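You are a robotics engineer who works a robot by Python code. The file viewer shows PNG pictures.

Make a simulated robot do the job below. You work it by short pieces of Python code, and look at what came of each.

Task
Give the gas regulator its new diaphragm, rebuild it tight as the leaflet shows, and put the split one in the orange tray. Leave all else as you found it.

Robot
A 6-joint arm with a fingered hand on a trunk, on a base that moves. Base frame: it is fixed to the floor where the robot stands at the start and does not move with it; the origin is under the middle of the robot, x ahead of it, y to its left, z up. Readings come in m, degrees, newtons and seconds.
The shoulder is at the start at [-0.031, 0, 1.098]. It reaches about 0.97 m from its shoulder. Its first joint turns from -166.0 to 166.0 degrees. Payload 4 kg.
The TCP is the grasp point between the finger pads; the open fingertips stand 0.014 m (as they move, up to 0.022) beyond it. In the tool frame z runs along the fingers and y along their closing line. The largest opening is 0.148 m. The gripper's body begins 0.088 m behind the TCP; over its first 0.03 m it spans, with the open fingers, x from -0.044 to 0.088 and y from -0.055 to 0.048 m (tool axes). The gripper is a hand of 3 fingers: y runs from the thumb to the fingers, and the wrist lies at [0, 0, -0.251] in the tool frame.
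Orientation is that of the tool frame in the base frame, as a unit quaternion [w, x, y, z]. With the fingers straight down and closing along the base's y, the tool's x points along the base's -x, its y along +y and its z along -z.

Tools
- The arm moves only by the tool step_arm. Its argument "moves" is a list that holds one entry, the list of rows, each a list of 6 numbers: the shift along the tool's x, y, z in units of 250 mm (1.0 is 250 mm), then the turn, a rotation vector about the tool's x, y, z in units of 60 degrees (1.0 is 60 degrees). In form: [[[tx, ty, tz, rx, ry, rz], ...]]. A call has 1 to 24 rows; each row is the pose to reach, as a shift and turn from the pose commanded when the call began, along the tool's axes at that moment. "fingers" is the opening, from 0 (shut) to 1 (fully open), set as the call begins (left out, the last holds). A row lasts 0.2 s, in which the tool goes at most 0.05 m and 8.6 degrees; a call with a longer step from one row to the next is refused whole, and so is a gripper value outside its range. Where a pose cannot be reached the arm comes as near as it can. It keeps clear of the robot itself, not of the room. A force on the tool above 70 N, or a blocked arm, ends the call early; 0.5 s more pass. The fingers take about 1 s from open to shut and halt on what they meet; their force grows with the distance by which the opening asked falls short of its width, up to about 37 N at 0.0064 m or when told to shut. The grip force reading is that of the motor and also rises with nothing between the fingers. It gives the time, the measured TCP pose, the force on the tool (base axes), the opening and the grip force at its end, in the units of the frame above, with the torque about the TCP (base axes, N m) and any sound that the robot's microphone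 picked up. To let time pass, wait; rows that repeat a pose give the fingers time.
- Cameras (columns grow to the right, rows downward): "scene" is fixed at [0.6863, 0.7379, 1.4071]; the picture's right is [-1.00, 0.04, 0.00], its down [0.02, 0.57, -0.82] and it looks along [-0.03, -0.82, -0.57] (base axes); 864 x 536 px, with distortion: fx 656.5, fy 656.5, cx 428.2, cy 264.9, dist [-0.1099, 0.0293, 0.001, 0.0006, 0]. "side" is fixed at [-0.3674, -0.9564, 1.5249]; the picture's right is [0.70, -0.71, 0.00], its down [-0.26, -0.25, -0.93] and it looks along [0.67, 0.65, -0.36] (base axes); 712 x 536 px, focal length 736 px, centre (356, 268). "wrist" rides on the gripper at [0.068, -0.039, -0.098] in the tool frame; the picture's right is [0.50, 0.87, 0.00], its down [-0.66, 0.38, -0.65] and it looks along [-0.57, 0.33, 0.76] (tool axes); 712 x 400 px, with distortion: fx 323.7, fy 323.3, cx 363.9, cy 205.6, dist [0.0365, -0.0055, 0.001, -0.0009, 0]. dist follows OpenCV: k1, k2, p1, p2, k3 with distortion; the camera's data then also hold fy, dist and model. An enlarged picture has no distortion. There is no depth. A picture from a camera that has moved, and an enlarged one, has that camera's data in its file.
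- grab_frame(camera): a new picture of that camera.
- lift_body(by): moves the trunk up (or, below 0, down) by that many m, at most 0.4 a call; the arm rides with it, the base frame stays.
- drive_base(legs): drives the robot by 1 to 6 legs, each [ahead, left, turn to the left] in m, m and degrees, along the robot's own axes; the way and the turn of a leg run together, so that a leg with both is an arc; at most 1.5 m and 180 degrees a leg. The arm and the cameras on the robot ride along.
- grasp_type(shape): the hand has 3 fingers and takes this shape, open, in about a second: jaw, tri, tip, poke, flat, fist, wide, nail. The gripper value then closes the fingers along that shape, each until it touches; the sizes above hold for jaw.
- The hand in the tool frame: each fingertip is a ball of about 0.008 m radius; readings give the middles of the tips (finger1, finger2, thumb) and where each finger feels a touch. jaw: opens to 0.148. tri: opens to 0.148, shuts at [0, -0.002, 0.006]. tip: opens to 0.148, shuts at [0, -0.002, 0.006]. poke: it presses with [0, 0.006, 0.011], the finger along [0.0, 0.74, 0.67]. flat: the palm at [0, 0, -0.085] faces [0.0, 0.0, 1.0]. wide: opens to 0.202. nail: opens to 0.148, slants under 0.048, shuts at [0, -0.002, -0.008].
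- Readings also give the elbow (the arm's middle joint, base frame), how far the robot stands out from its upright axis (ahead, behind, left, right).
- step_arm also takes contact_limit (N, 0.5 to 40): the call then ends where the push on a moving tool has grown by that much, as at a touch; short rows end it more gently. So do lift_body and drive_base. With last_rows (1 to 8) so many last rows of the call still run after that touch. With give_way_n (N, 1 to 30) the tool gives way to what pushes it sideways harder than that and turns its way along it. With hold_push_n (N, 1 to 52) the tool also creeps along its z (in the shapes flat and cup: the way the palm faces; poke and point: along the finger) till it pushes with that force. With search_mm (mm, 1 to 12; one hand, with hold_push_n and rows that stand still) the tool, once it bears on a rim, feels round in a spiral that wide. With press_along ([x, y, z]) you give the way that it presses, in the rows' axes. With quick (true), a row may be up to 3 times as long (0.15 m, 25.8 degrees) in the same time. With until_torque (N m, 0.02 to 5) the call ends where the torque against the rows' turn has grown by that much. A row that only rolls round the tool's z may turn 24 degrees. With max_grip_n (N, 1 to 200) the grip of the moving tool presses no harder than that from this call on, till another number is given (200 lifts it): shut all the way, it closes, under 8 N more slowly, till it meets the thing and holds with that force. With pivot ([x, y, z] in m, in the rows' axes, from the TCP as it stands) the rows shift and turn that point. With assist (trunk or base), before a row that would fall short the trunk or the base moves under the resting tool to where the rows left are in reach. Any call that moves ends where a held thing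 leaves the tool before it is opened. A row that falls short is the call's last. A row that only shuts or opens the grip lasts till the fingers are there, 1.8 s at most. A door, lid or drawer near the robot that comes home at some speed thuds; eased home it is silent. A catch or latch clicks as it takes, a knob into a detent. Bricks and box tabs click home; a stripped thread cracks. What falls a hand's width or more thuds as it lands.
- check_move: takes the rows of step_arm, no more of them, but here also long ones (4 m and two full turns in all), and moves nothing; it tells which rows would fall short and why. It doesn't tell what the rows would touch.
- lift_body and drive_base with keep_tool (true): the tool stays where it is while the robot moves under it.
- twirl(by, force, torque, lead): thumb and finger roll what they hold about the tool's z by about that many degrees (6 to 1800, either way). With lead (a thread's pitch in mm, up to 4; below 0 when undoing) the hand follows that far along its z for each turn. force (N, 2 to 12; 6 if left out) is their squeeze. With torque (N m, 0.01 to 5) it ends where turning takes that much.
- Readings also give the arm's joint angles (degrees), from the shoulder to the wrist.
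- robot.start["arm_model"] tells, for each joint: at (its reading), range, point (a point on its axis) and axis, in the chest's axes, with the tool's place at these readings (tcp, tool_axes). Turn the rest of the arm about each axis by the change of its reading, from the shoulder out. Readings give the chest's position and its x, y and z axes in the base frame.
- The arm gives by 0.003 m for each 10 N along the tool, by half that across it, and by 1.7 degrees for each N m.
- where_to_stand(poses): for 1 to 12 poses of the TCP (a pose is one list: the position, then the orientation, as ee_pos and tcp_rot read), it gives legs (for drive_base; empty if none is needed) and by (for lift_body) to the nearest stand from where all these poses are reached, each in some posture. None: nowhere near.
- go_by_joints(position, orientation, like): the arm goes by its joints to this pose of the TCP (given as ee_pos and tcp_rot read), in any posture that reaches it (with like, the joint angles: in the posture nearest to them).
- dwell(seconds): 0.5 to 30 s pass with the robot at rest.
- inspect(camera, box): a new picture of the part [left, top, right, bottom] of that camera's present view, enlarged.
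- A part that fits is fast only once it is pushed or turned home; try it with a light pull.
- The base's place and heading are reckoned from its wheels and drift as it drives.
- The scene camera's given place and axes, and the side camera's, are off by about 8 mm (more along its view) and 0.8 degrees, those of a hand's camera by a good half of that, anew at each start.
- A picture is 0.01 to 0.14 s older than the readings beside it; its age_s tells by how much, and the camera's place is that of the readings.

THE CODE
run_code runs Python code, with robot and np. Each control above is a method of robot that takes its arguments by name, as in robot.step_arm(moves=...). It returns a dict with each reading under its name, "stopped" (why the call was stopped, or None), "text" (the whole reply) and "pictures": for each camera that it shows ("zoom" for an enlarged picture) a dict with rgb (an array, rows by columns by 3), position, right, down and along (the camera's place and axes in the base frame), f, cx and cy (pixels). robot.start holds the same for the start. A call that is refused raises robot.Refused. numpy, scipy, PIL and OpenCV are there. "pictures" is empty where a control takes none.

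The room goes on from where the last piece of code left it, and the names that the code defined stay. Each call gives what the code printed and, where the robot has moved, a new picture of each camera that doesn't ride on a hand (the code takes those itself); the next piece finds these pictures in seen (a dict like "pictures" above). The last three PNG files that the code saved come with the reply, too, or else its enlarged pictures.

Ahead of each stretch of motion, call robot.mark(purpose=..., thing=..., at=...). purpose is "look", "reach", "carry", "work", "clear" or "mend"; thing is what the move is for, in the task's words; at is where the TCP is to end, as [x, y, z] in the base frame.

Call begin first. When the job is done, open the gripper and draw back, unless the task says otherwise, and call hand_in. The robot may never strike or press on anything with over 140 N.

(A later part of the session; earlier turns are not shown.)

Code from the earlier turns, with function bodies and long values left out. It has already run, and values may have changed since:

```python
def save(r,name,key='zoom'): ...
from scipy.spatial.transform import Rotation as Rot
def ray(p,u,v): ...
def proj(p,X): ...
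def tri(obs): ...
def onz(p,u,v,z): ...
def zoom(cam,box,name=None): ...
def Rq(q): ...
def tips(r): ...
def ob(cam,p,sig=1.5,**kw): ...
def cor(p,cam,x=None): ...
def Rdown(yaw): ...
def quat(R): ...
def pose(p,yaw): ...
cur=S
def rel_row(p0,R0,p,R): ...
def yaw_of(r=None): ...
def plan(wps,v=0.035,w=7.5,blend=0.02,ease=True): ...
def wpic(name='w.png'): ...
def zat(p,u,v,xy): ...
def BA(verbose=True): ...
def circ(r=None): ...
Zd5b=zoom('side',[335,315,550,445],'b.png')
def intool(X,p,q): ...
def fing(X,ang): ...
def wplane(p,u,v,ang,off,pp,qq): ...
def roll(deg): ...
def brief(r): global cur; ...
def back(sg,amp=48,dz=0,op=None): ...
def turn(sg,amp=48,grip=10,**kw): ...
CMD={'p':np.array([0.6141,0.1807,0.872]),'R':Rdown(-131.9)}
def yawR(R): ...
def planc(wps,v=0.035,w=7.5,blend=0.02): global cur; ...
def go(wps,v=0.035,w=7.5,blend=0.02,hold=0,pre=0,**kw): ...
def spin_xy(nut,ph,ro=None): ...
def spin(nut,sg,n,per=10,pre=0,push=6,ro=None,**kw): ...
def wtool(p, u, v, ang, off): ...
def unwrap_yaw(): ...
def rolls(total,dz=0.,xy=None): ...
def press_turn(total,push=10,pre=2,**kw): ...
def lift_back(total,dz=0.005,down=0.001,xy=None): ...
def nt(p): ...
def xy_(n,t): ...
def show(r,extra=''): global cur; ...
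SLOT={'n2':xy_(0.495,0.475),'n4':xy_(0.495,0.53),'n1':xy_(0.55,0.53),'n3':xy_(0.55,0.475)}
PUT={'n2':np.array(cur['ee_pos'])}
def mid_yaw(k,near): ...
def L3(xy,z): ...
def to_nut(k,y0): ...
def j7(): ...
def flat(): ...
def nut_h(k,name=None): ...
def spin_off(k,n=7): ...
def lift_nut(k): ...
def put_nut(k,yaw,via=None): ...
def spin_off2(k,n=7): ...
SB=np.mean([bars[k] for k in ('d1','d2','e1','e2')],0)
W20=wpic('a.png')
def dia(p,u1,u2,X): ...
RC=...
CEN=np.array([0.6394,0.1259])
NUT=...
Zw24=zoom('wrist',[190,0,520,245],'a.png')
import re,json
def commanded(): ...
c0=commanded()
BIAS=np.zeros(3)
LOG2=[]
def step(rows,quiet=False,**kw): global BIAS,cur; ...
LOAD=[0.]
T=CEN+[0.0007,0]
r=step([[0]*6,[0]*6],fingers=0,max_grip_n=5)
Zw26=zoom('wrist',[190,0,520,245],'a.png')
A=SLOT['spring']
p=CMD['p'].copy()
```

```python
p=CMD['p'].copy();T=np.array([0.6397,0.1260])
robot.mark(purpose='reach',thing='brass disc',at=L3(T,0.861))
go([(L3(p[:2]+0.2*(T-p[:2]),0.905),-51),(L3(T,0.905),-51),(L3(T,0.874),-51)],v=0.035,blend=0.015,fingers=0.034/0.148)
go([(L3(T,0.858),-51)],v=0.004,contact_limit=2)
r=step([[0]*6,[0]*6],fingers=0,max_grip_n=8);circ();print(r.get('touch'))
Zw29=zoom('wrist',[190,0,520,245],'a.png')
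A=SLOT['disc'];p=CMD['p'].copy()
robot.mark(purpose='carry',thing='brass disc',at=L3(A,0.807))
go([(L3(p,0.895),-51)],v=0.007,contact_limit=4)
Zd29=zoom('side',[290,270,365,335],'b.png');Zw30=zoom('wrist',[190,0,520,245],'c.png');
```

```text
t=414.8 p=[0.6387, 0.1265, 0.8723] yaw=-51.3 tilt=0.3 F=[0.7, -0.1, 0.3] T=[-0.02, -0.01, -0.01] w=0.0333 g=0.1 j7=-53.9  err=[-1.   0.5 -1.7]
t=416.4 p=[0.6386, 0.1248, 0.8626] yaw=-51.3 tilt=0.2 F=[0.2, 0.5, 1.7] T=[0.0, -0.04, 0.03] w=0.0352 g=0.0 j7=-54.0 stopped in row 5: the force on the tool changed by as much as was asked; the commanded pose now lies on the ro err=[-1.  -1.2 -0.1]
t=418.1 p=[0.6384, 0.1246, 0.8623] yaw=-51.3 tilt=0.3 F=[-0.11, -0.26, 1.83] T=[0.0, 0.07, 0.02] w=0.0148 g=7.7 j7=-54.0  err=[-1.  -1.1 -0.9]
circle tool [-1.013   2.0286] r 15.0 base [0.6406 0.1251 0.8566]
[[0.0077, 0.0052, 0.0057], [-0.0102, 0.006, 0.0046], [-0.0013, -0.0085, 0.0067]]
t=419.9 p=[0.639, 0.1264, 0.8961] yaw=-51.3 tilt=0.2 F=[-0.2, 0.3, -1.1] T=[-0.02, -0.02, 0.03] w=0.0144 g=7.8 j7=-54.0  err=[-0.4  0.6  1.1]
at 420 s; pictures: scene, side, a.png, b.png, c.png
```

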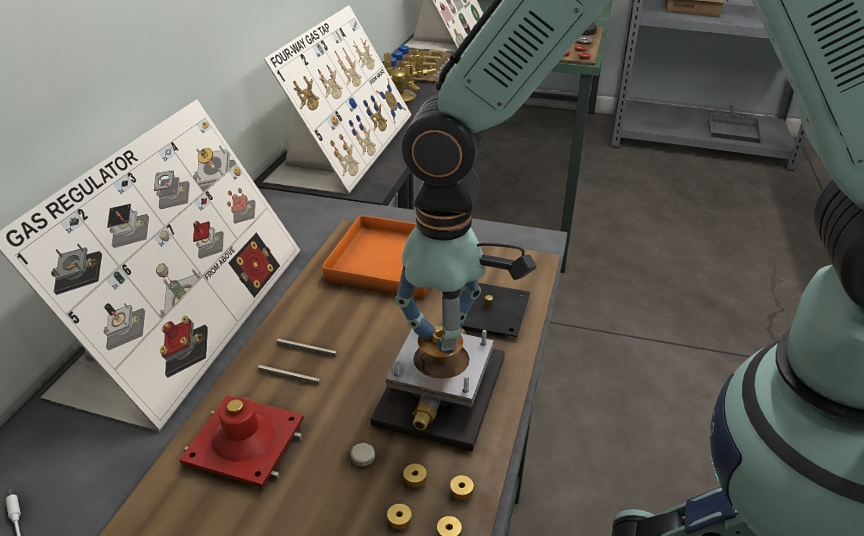

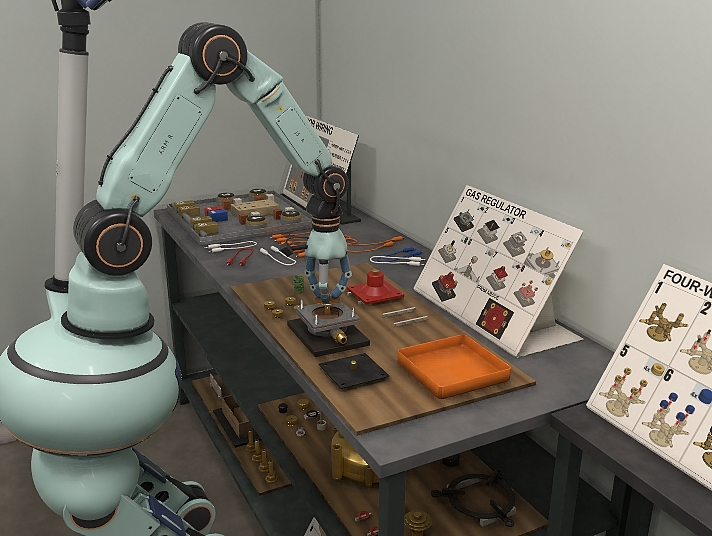

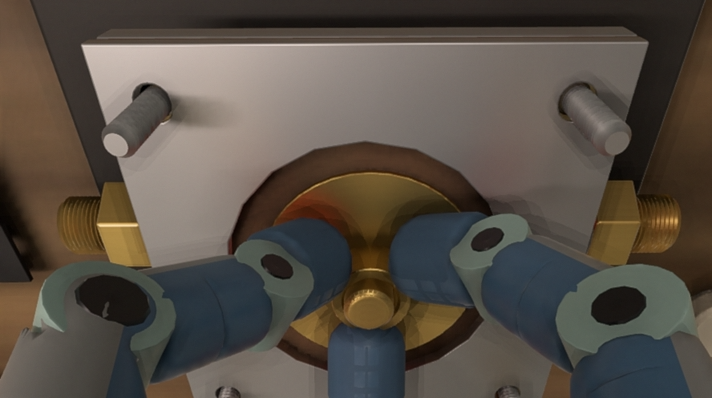

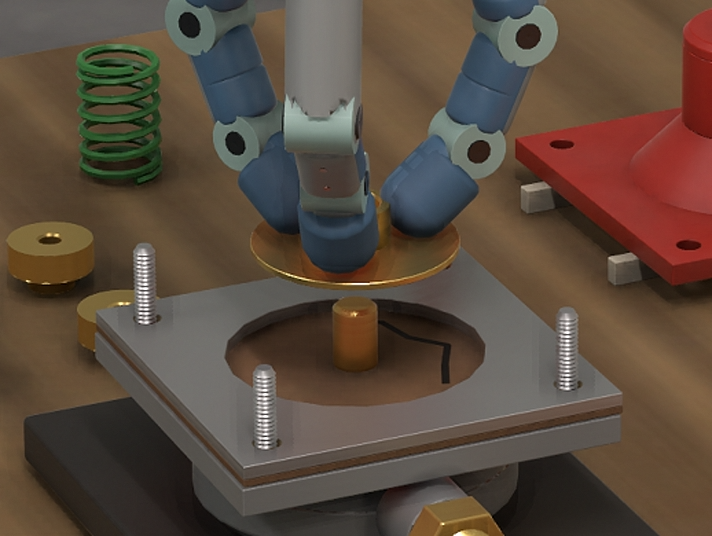

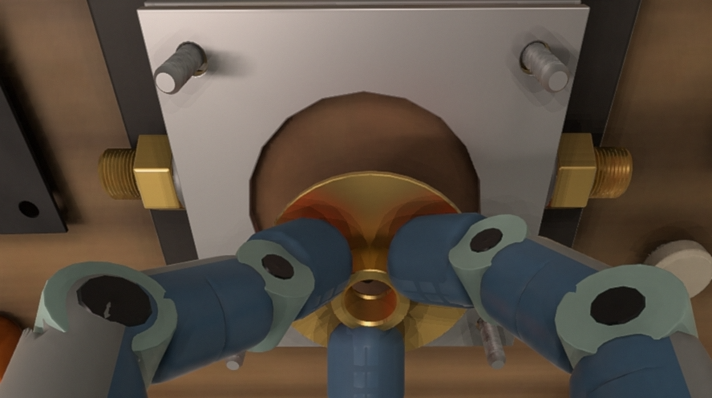

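```python
ob('wrist',Zw29,3,n2b=(617,143),n3b=(116,145));ob('wrist',Zw26,3,n1b=(507,388),n2b=(582,94),n3b=(152,92),n4b=(227,386))
p=CMD['p'].copy()
go([(L3(p[:2]+0.05*(A-p[:2]),0.905),-51),(L3(A,0.90),-51),(L3(A,0.82),-51)],v=0.035,blend=0.015)
go((L3(A,0.802),None),v=0.003,contact_limit=2.5)
PUT['disc']=np.array(cur['ee_pos']);circ()
p=CMD['p'].copy()
robot.mark(purpose='clear',thing='brass disc',at=L3(p,0.84))
go([(L3(p,0.84),None)],pre=1,v=0.02,fingers=0.034/0.148,quiet=True)
YR=-20.8;nr=np.array([np.cos(np.radians(YR)),np.sin(np.radians(YR))]);tr=np.array([-nr[1],nr[0]])
RG=np.mean([x for x,e in RC],0)[:2]+0.002*tr;print(RG)
robot.mark(purpose='reach',thing='clamp plate',at=L3(RG,0.855))
go([(L3(p,0.885),-45),(L3(p[:2]+0.3*(RG-p[:2]),0.915),-38),(L3(RG,0.915),YR),(L3(RG,0.885),YR)],v=0.03,blend=0.015,fingers=1.0,hold=1)
print(cur['fingertips'])
go([(L3(RG,0.8555),YR)],v=0.01,hold=1);print(cur['fingertips'])
W31=wpic('a.png');Zd31=zoom('side',[280,280,375,345],'b.png');Zs31=zoom('scene',[360,300,520,430],'c.png')
```

```text
t=422.3 p=[0.7839, 0.2813, 0.8185] yaw=-50.7 tilt=0.2 F=[-1.4, 0.4, -0.2] T=[-0.02, -0.03, 0.0] w=0.0144 g=7.9 j7=-31.7  err=[ 0.6  1.9 -1.5]
t=424.0 p=[0.7834, 0.2809, 0.8073] yaw=-50.7 tilt=0.2 F=[0.3, 0.6, 1.7] T=[-0.02, 0.04, 0.0] w=0.014 g=8.1 j7=-31.8 stopped in row 6: the force on the tool changed by as much as was asked; the commanded pose now lies on the ro err=[-0.   1.3 -0.1]
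circle tool [-1.0991  2.3737] r 15.3 base [0.7859 0.2816 0.8017]
[0.6394 0.1272]
t=428.5 p=[0.6385, 0.1278, 0.8864] yaw=-21.1 tilt=0.1 F=[-0.3, 0.3, 0.6] T=[0.0, -0.01, -0.04] w=0.1476 g=0.0 j7=-83.8  err=[-0.9  0.6  1.4]
[[0.0715, 0.0403, 0.0069], [-0.0718, 0.0414, 0.0057], [0.0002, -0.0825, 0.006]]
t=429.8 p=[0.6381, 0.1278, 0.8549] yaw=-20.6 tilt=0.0 F=[-0.3, 1.3, 1.2] T=[0.01, 0.0, 0.0] w=0.1476 g=0.1 j7=-84.3  err=[-1.3  0.6 -0.6]
[[0.0715, 0.0403, 0.0069], [-0.0718, 0.0414, 0.0057], [0.0002, -0.0825, 0.006]]
at 430 s; pictures: scene, side, a.png, b.png, c.png
```

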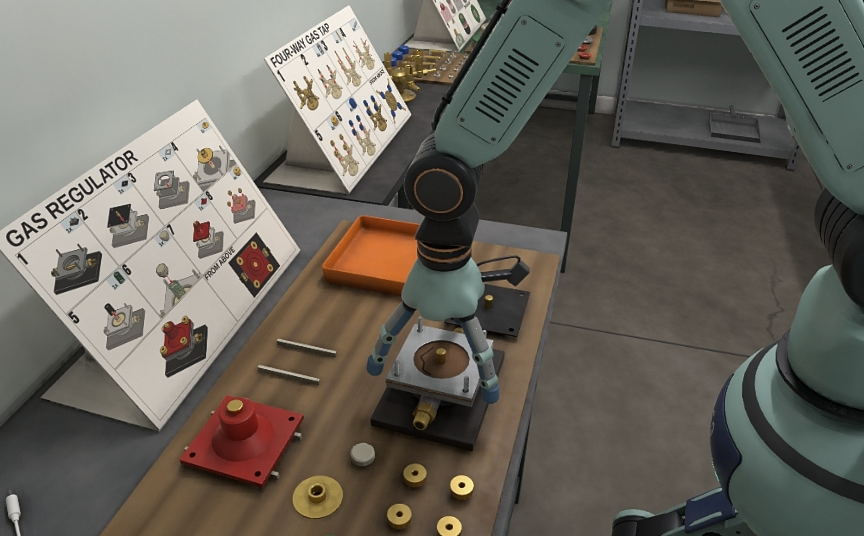

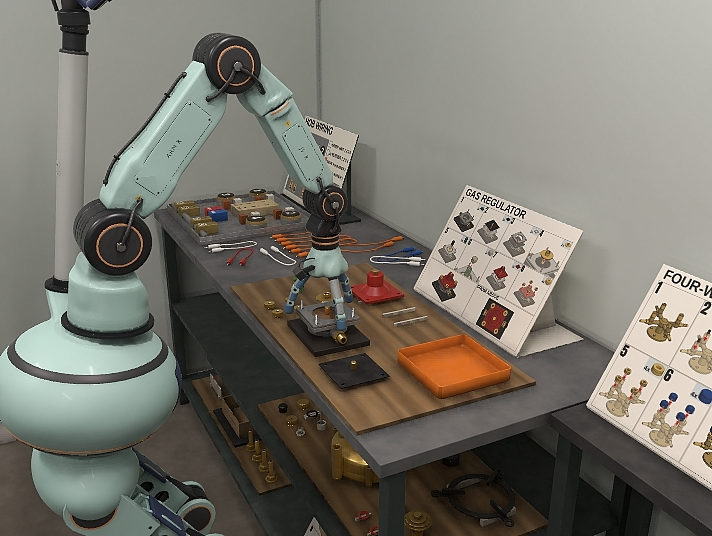

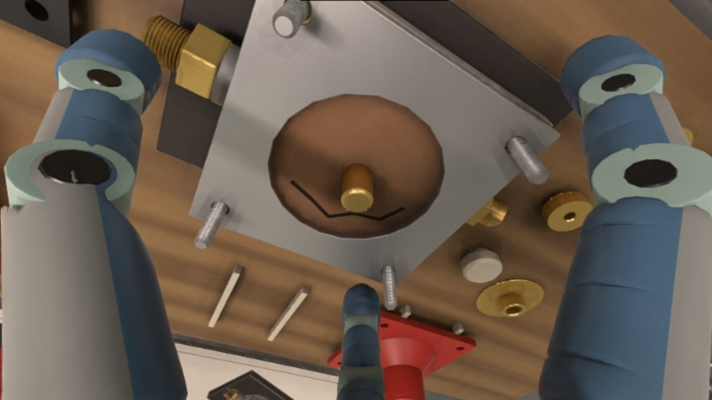

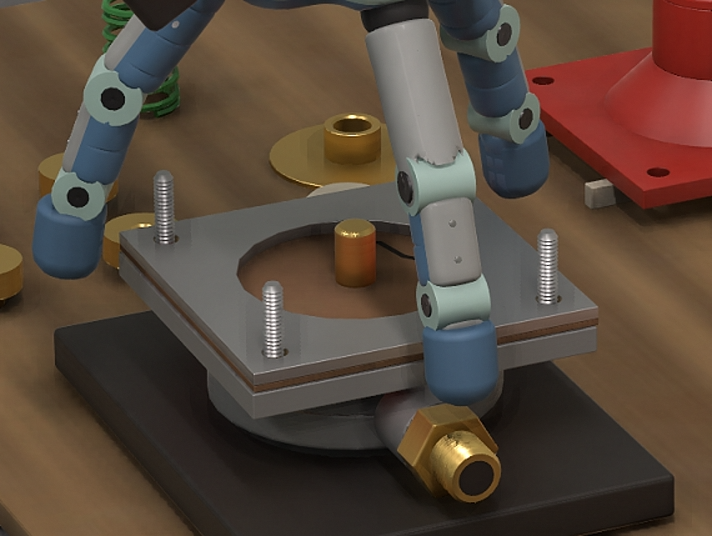

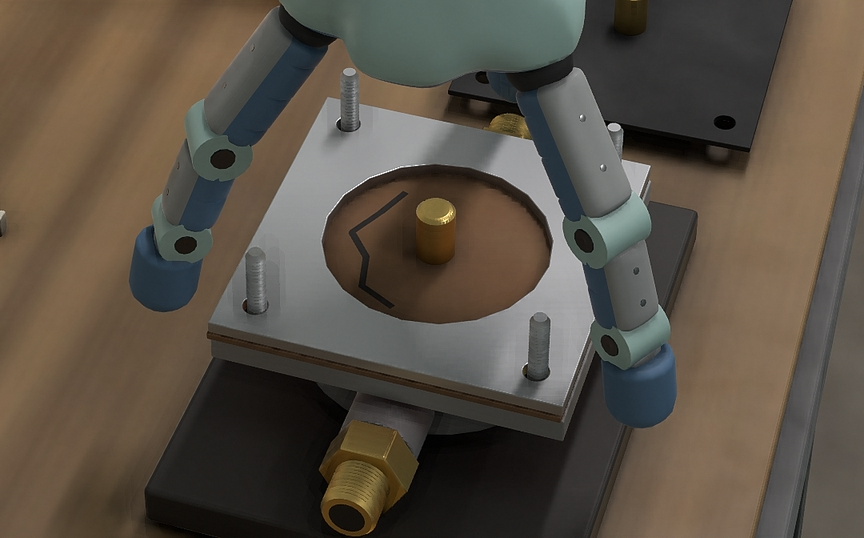

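```python
r=step([[0]*6,[0]*6,[0]*6],fingers=0,max_grip_n=6);print(r['fingertips'],r.get('touch'))
def touches():
    return [None if t is None else np.array(cur['ee_pos'])+Rq(cur['tcp_rot'])@np.array(t) for t in cur.get('touch',[])]
print(touches())
W32=wpic('a.png');Zd32=zoom('side',[290,295,365,345],'b.png');Zs32=zoom('scene',[365,330,510,420],'c.png')
```

```text
t=433.5 p=[0.6384, 0.1267, 0.8558] yaw=-20.6 tilt=0.1 F=[0.23, -0.06, 0.08] T=[0.03, -0.03, 0.01] w=0.1198 g=6.3 j7=-84.4  err=[-0.7 -0.6  0.4]
[[0.0576, 0.0318, 0.0057], [-0.0614, 0.0332, 0.006], [0.0001, -0.0624, 0.0076]] [[0.0515, 0.0311, 0.0072], [-0.0562, 0.0344, 0.0067], [-0.0004, -0.0559, 0.0074]]
[array([0.6012, 0.1739, 0.8485]), array([0.7031, 0.1391, 0.8492]), array([0.6191, 0.0742, 0.8484])]
at 433 s; pictures: scene, side, a.png, b.png, c.png
```

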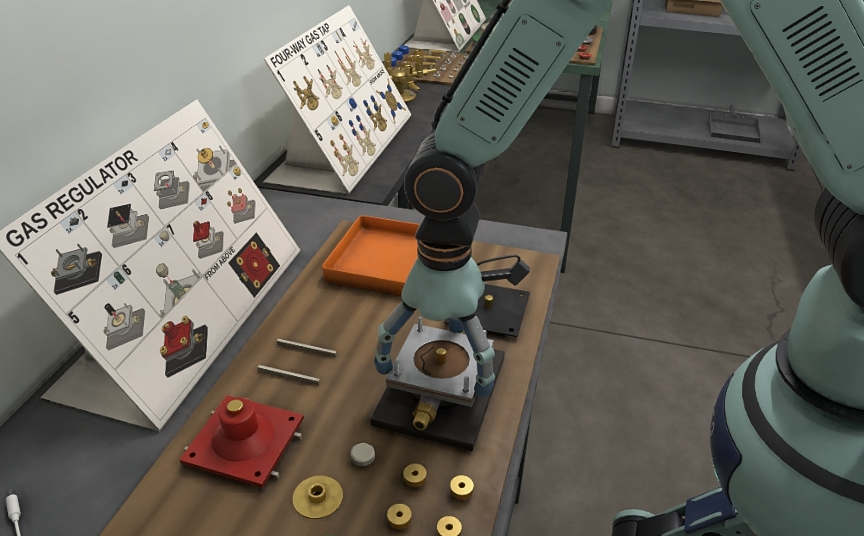

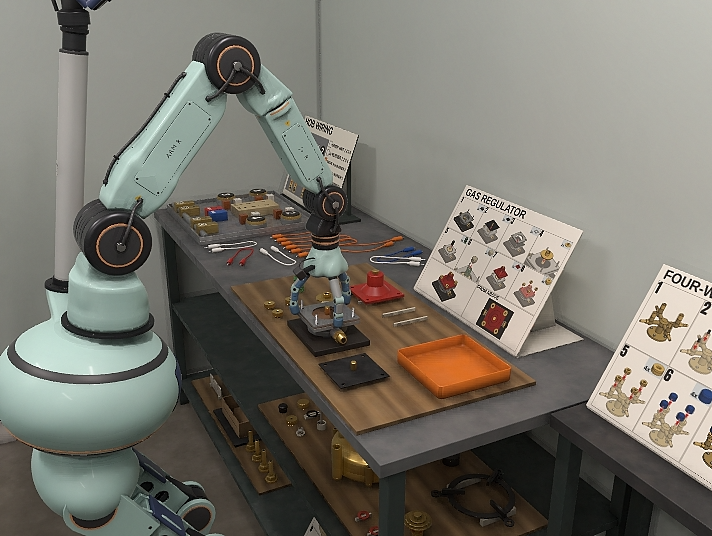

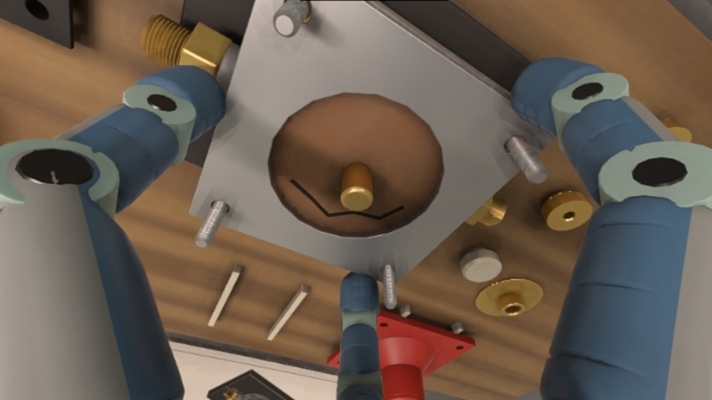

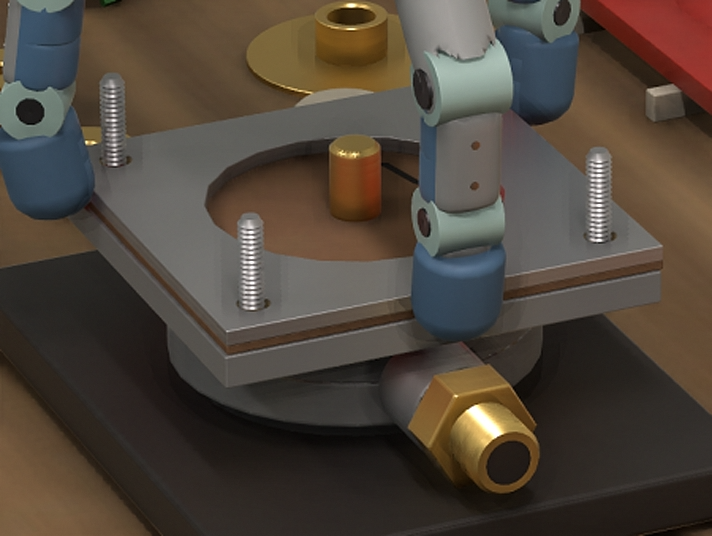

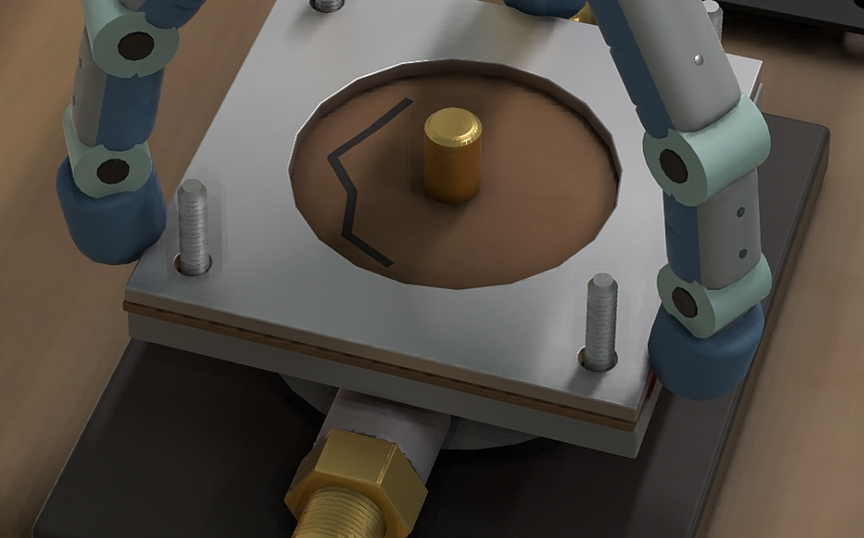

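```python
robot.mark(purpose='carry',thing='clamp plate',at=L3(SB,0.81))
p=CMD['p'].copy();p[:2]=(p[:2]+np.array(cur['ee_pos'][:2]))/2
go([(L3(p,0.868),None)],v=0.002,contact_limit=6);print(cur['fingertips'],cur.get('touch'))
Zd33=zoom('side',[290,290,365,345],'b.png');Zs33=zoom('scene',[365,320,510,420],'c.png')
```

```text
t=435.0 p=[0.6391, 0.1278, 0.8628] yaw=-20.5 tilt=0.0 F=[0.3, 1.3, -0.3] T=[0.02, -0.04, 0.01] w=0.1073 g=6.4 j7=-84.3 stopped in row 6: the held thing left the tool; the commanded pose is now the measured one err=[0.2 0.7 0. ]
[[0.052, 0.0291, 0.0072], [-0.0545, 0.031, 0.0073], [-0.0001, -0.0558, 0.0068]] [[0.0515, 0.0342, 0.0149], [-0.0562, 0.0364, 0.0154], None]
at 436 s; pictures: scene, side, b.png, c.png
```

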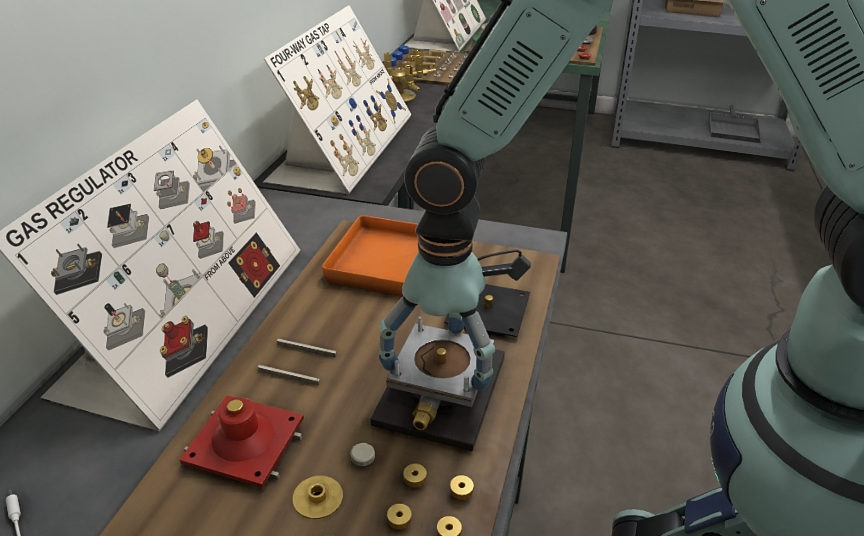

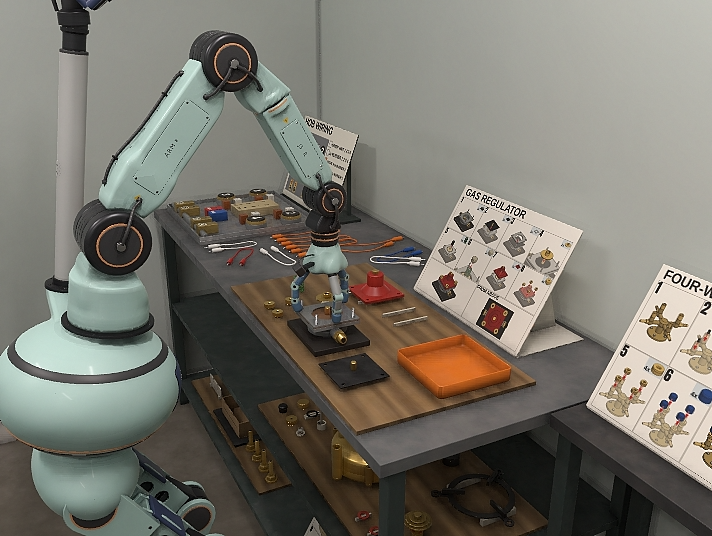

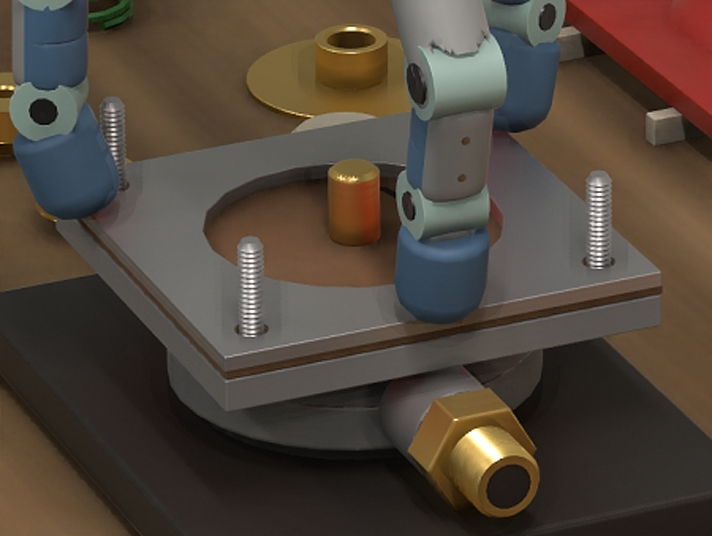

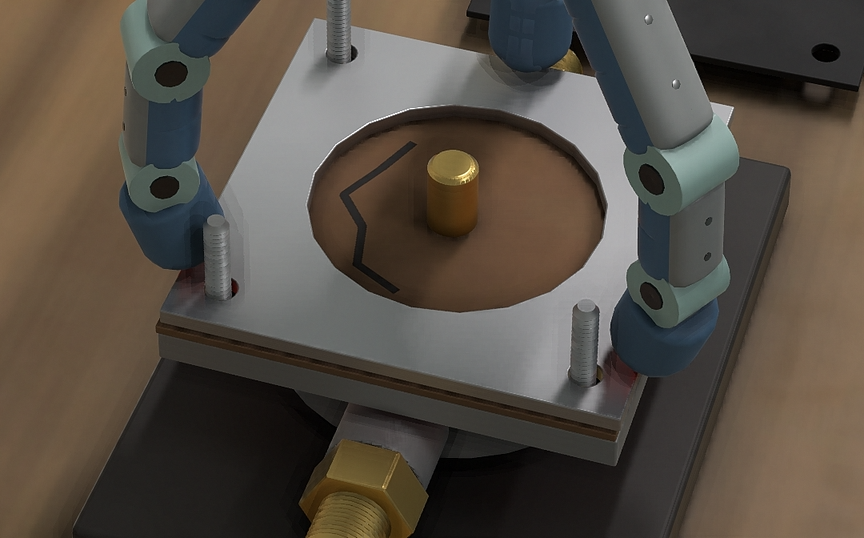

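```python
robot.mark(purpose='mend',thing='clamp plate',at=L3(RG,0.8525))
CMD['p']=np.array(cur['ee_pos'],float)
go([(L3(RG,0.864),YR),(L3(RG,0.8525),YR)],v=0.006,pre=1,hold=1,fingers=0.142/0.148);print(cur['fingertips'])
if abs(cur['ee_pos'][2]-0.8525)>0.001:
    CMD['p'][2]=cur['ee_pos'][2];go([(L3(CMD['p'],0.8525),None)])
r=step([[0]*6,[0]*6,[0]*6],fingers=0,max_grip_n=14);print(r['fingertips'],r.get('touch'));print(touches())
Zd32=zoom('side',[290,290,365,345],'b.png');Zs32=zoom('scene',[365,320,510,420],'c.png')
```

```text
t=438.4 p=[0.6366, 0.1265, 0.853] yaw=-20.6 tilt=0.0 F=[0.4, 0.3, 0.0] T=[0.03, 0.01, -0.01] w=0.1405 g=0.1 j7=-84.5  err=[-2.8 -0.7  0.5]
[[0.0681, 0.0394, 0.0059], [-0.0697, 0.0401, 0.0044], [-0.0002, -0.0792, 0.006]]
t=441.0 p=[0.6368, 0.1264, 0.8531] yaw=-20.6 tilt=0.1 F=[0.12, -0.22, 0.59] T=[0.01, -0.02, 0.05] w=0.1164 g=14.3 j7=-84.4  err=[-2.  -0.6  0.5]
[[0.0568, 0.0298, 0.0053], [-0.0615, 0.0326, 0.0063], [-0.0003, -0.0605, 0.0069]] [[0.0515, 0.0287, 0.0059], [-0.0564, 0.0318, 0.0071], [-0.0004, -0.0555, 0.0073]]
[array([0.5987, 0.1714, 0.8471]), array([0.7008, 0.1363, 0.8461]), array([0.6176, 0.0743, 0.8458])]
at 441 s; pictures: scene, side, b.png, c.png
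```

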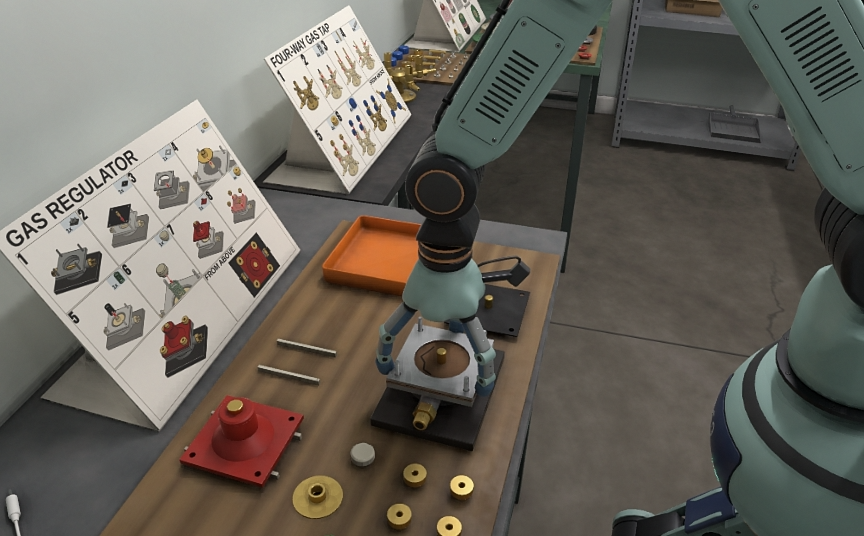

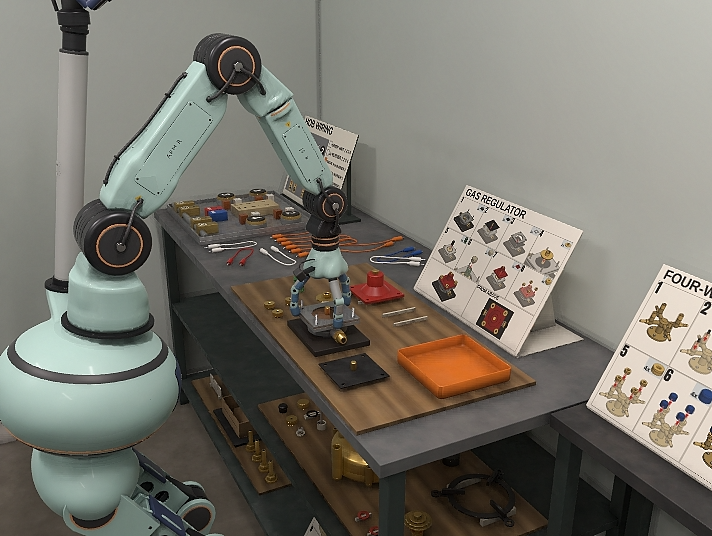

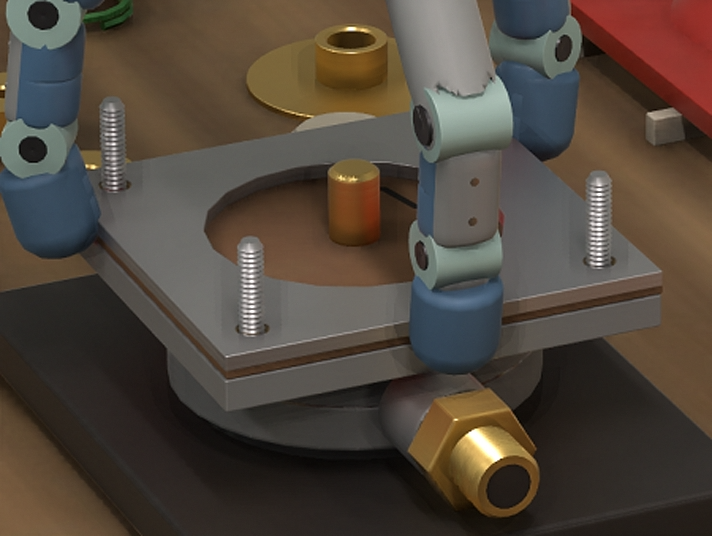

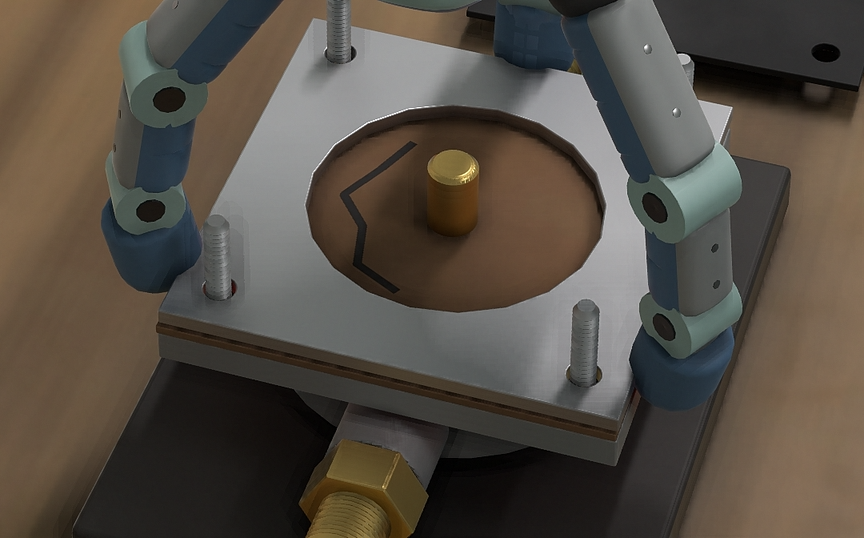

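```python
robot.mark(purpose='carry',thing='clamp plate',at=L3(SB,0.81))
go([([0.6373,0.1268,0.865],None)],v=0.002,contact_limit=10);print(cur['fingertips'],cur.get('touch'))
Zd33=zoom('side',[290,290,365,345],'b.png');Zs33=zoom('scene',[365,320,510,420],'c.png')
```

```text
t=442.8 p=[0.6374, 0.1265, 0.8629] yaw=-20.5 tilt=0.0 F=[0.6, -1.6, -2.2] T=[-0.01, -0.02, 0.01] w=0.1155 g=14.1 j7=-84.5  err=[ 0.  -0.1 -1.4]
[[0.0569, 0.0312, 0.0056], [-0.061, 0.0331, 0.0059], [0.0, -0.0589, 0.0064]] [[0.0518, 0.0315, 0.0063], [-0.0556, 0.034, 0.0059], [0.0004, -0.0538, 0.0069]]
at 443 s; pictures: scene, side, b.png, c.png
```

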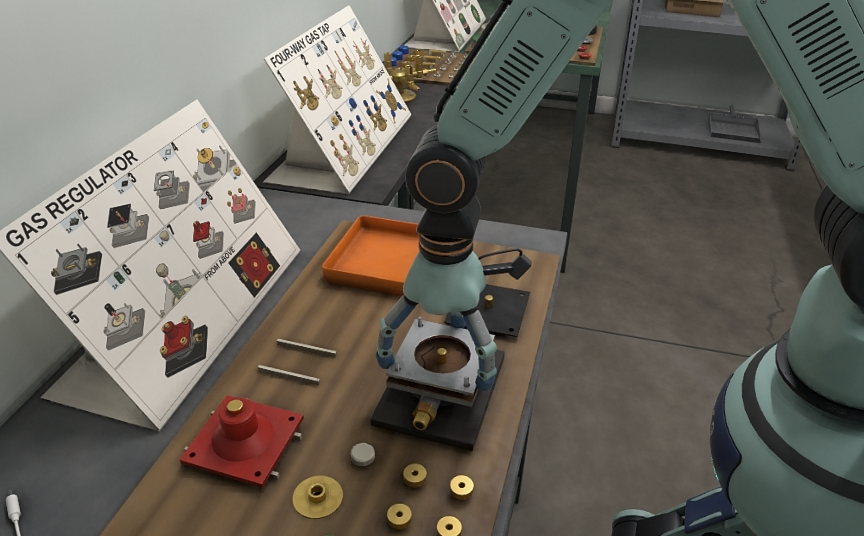

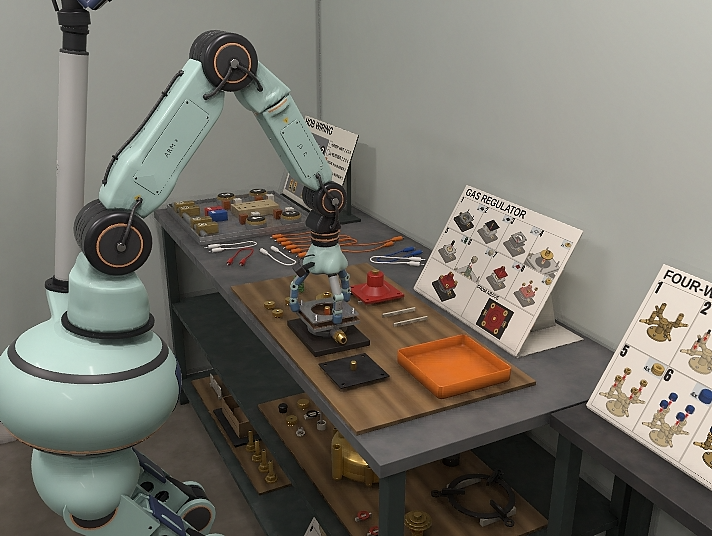

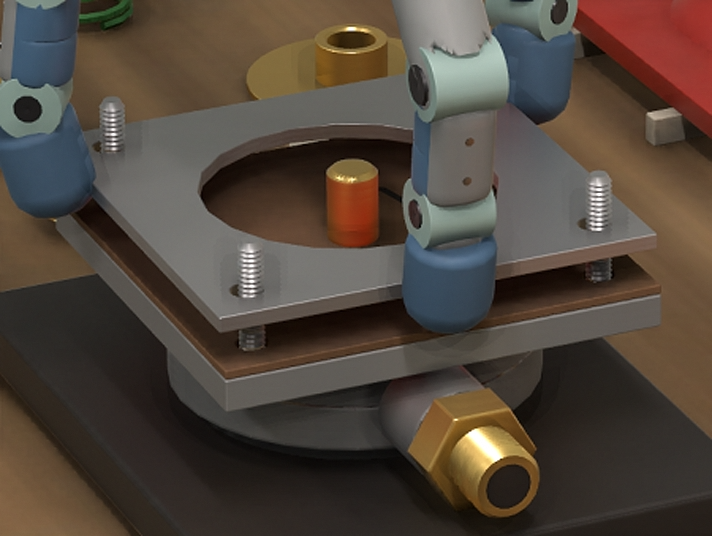

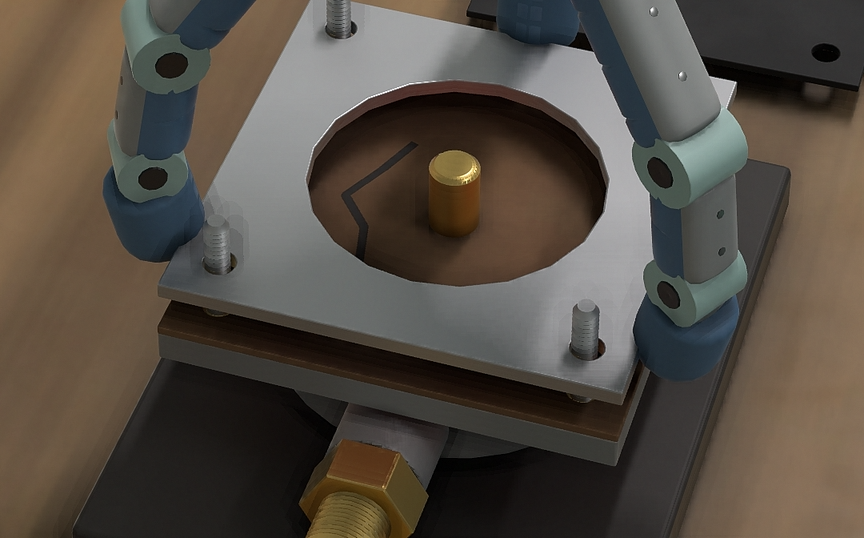

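```python
p=CMD['p'].copy()
go([(L3(p[:2]-0.001*tr,0.888),None)],v=0.006,contact_limit=8);print(cur['fingertips'],cur.get('touch'))
assert cur['width']>0.11 and not cur['stopped']
W34=wpic('a.png')
A=SB[:2]-0.002*nr
p=CMD['p'].copy()
go([(L3(p[:2]+0.03*(A-p[:2]),0.897),YR),(L3(A,0.89),YR),(L3(A,0.818),YR)],v=0.025,blend=0.012);print(cur['fingertips'],cur.get('touch'))
go((L3(A,0.803),None),v=0.003,contact_limit=3);print(cur['fingertips'],cur.get('touch'))
PUT['ring']=np.array(cur['ee_pos'])
zoom('side',[360,280,450,345],'b.png');zoom('scene',[230,300,380,410],'c.png');
```

```text
t=444.4 p=[0.6365, 0.1266, 0.889] yaw=-20.6 tilt=0.0 F=[-0.3, -0.3, -2.6] T=[-0.01, -0.01, 0.0] w=0.1154 g=13.7 j7=-84.6  err=[-0.4  0.8  1.8]
[[0.0572, 0.0318, 0.006], [-0.0594, 0.034, 0.0061], [0.0, -0.0589, 0.0064]] [[0.0522, 0.0323, 0.0062], [-0.056, 0.0339, 0.0066], [0.0, -0.0531, 0.0064]]
t=447.4 p=[0.8244, 0.0648, 0.8151] yaw=-21.0 tilt=0.1 F=[-0.5, -0.2, -2.2] T=[0.0, -0.03, -0.01] w=0.1157 g=14.3 j7=-85.3  err=[-4.5 -0.8 -2.2]
[[0.0584, 0.033, 0.0057], [-0.0594, 0.034, 0.0061], [-0.0003, -0.0583, 0.0069]] [[0.053, 0.0335, 0.0063], [-0.0551, 0.033, 0.0062], [-0.0009, -0.0515, 0.0065]]
t=449.2 p=[0.8282, 0.0636, 0.8073] yaw=-21.1 tilt=0.1 F=[-0.2, -0.6, -0.7] T=[-0.01, -0.04, 0.03] w=0.1157 g=14.6 j7=-85.2 stopped in row 6: the force on the tool changed by as much as was asked; the commanded pose now lies on the ro err=[-0.5 -2.  -0.1]
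[[0.057, 0.0326, 0.0067], [-0.0601, 0.0349, 0.0057], [-0.0003, -0.0583, 0.0069]] [[0.0512, 0.0319, 0.0064], [-0.0556, 0.0338, 0.0065], [0.0, -0.0514, 0.0069]]
at 449 s; pictures: scene, side, a.png, b.png, c.png
```

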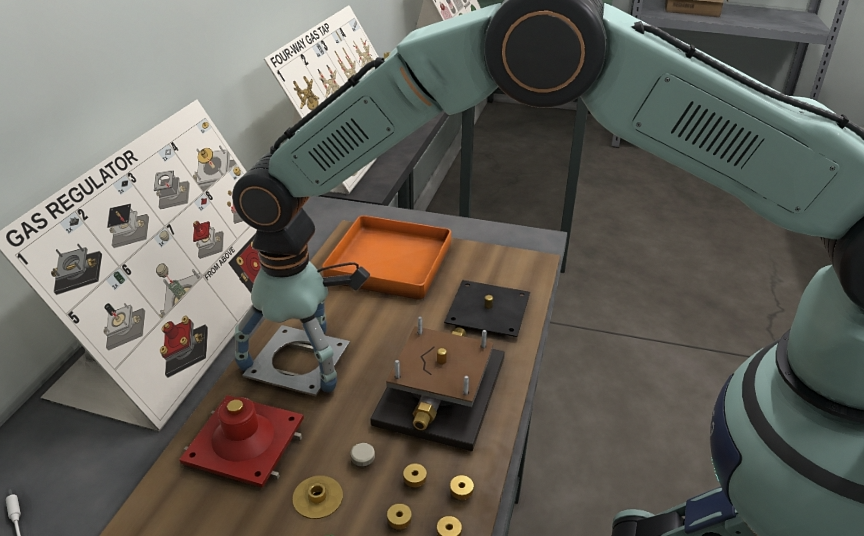

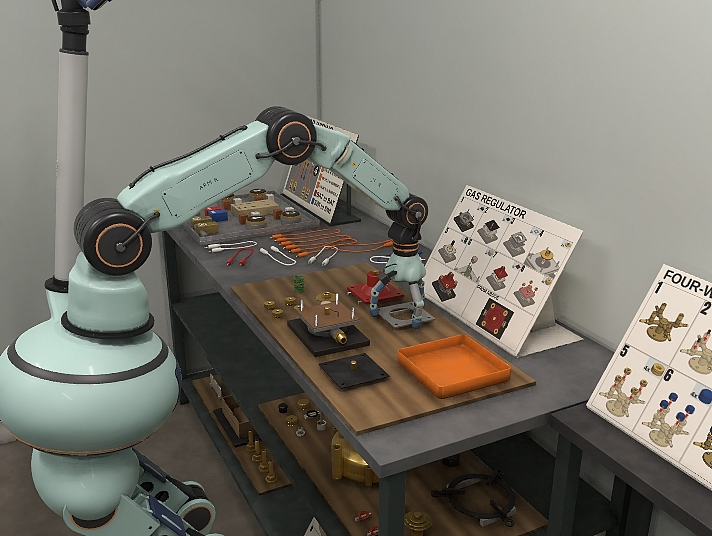

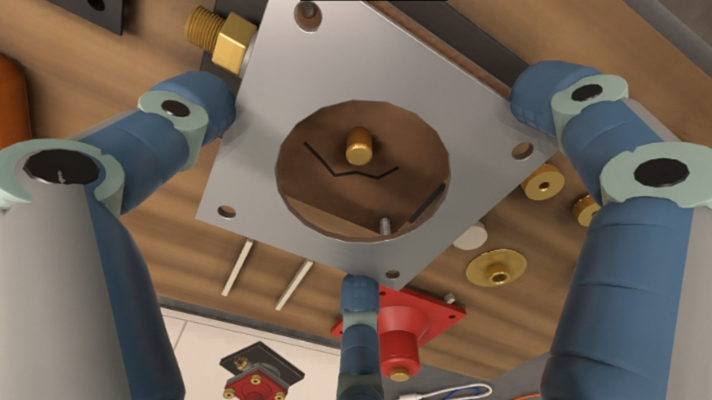

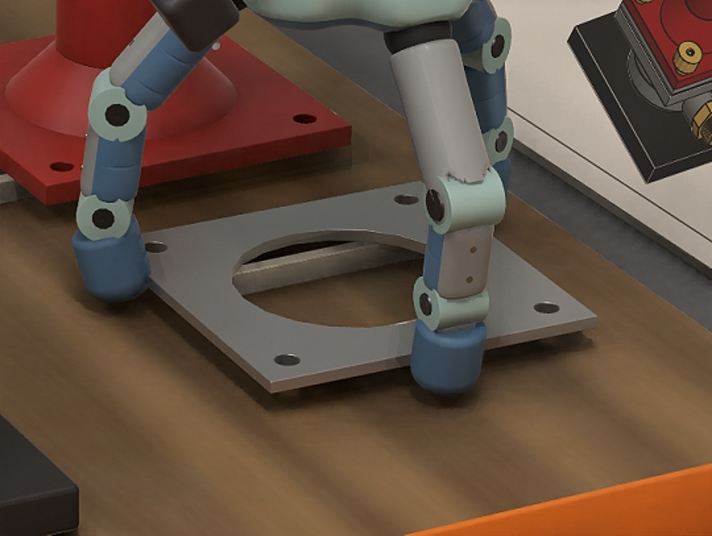

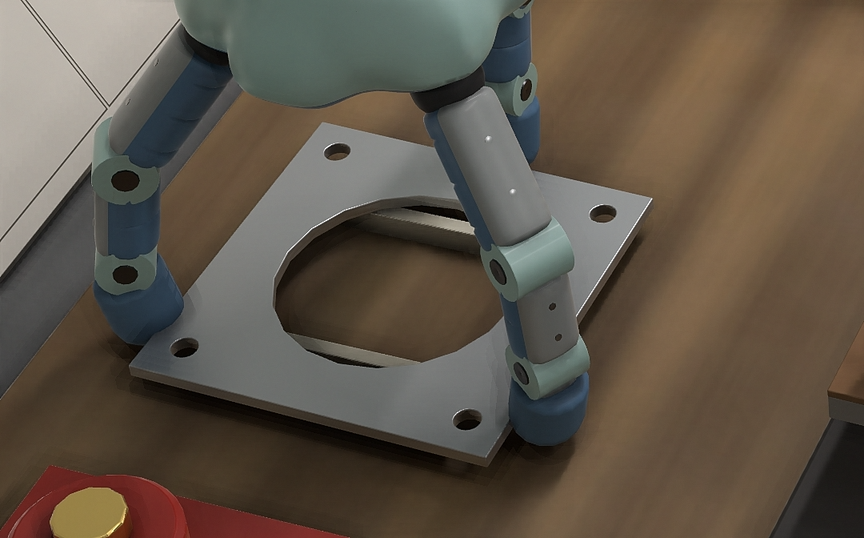

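```python
Zs5c=zoom('scene',[300,195,580,330],'a.png')
cd=cor(Zd5b,'side')
TR=[onz(cd,*uv,0.819) for uv in ((212,169),(425,121),(579,226),(347,289))];TRAY=np.mean(TR,0);print(TR,TRAY)
p=CMD['p'].copy()
robot.mark(purpose='clear',thing='clamp plate',at=L3(p,0.84))
go([(L3(p,0.84),None)],pre=1,v=0.02,fingers=0.14/0.148,quiet=True)
T=np.array([0.6395,0.1254])
robot.mark(purpose='reach',thing='split diaphragm',at=L3(T,0.8605))
go([(L3(p,0.885),-25),(L3(p[:2]+0.25*(T-p[:2]),0.915),-32),(L3(T,0.915),-51),(L3(T,0.885),-51)],v=0.03,blend=0.015,fingers=0.028/0.148,hold=1)
Zw35=zoom('wrist',[190,0,520,245])
go([(L3(T,0.861),-51)],v=0.01,hold=1)
r=step([[0]*6,[0]*6],fingers=0,max_grip_n=10);circ();print(r.get('touch'))
Zw36=zoom('wrist',[190,0,520,245],'b.png');zoom('side',[290,270,365,335],'c.png');
```

```text
[array([ 0.6582, -0.0676,  0.819 ]), array([ 0.8054, -0.122 ,  0.819 ]), array([ 0.7557, -0.2715,  0.819 ]), array([ 0.6011, -0.2185,  0.819 ])] [ 0.7051 -0.1699  0.819 ]
t=453.9 p=[0.637, 0.1234, 0.8857] yaw=-51.3 tilt=0.2 F=[0.2, 0.2, -0.2] T=[0.03, 0.0, 0.01] w=0.0266 g=0.0 j7=-54.3  err=[-2.5 -2.   0.7]
t=455.0 p=[0.6385, 0.1248, 0.8597] yaw=-51.3 tilt=0.1 F=[-0.2, -0.6, -0.8] T=[0.03, 0.02, 0.01] w=0.0266 g=0.1 j7=-53.9  err=[-1.  -0.6 -1.3]
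t=456.4 p=[0.6384, 0.1247, 0.8598] yaw=-51.3 tilt=0.2 F=[-0.19, -0.01, 0.08] T=[-0.02, 0.02, -0.01] w=0.0059 g=9.9 j7=-53.9  err=[-0.9 -0.6 -0.9]
circle tool [0.5926 1.4215] r 11.0 base [0.6391 0.126  0.8538]
[[0.0065, 0.0041, 0.006], [-0.0054, 0.0045, 0.0055], [-0.0006, -0.0051, 0.0058]]
at 456 s; pictures: scene, side, a.png, b.png, c.png
```

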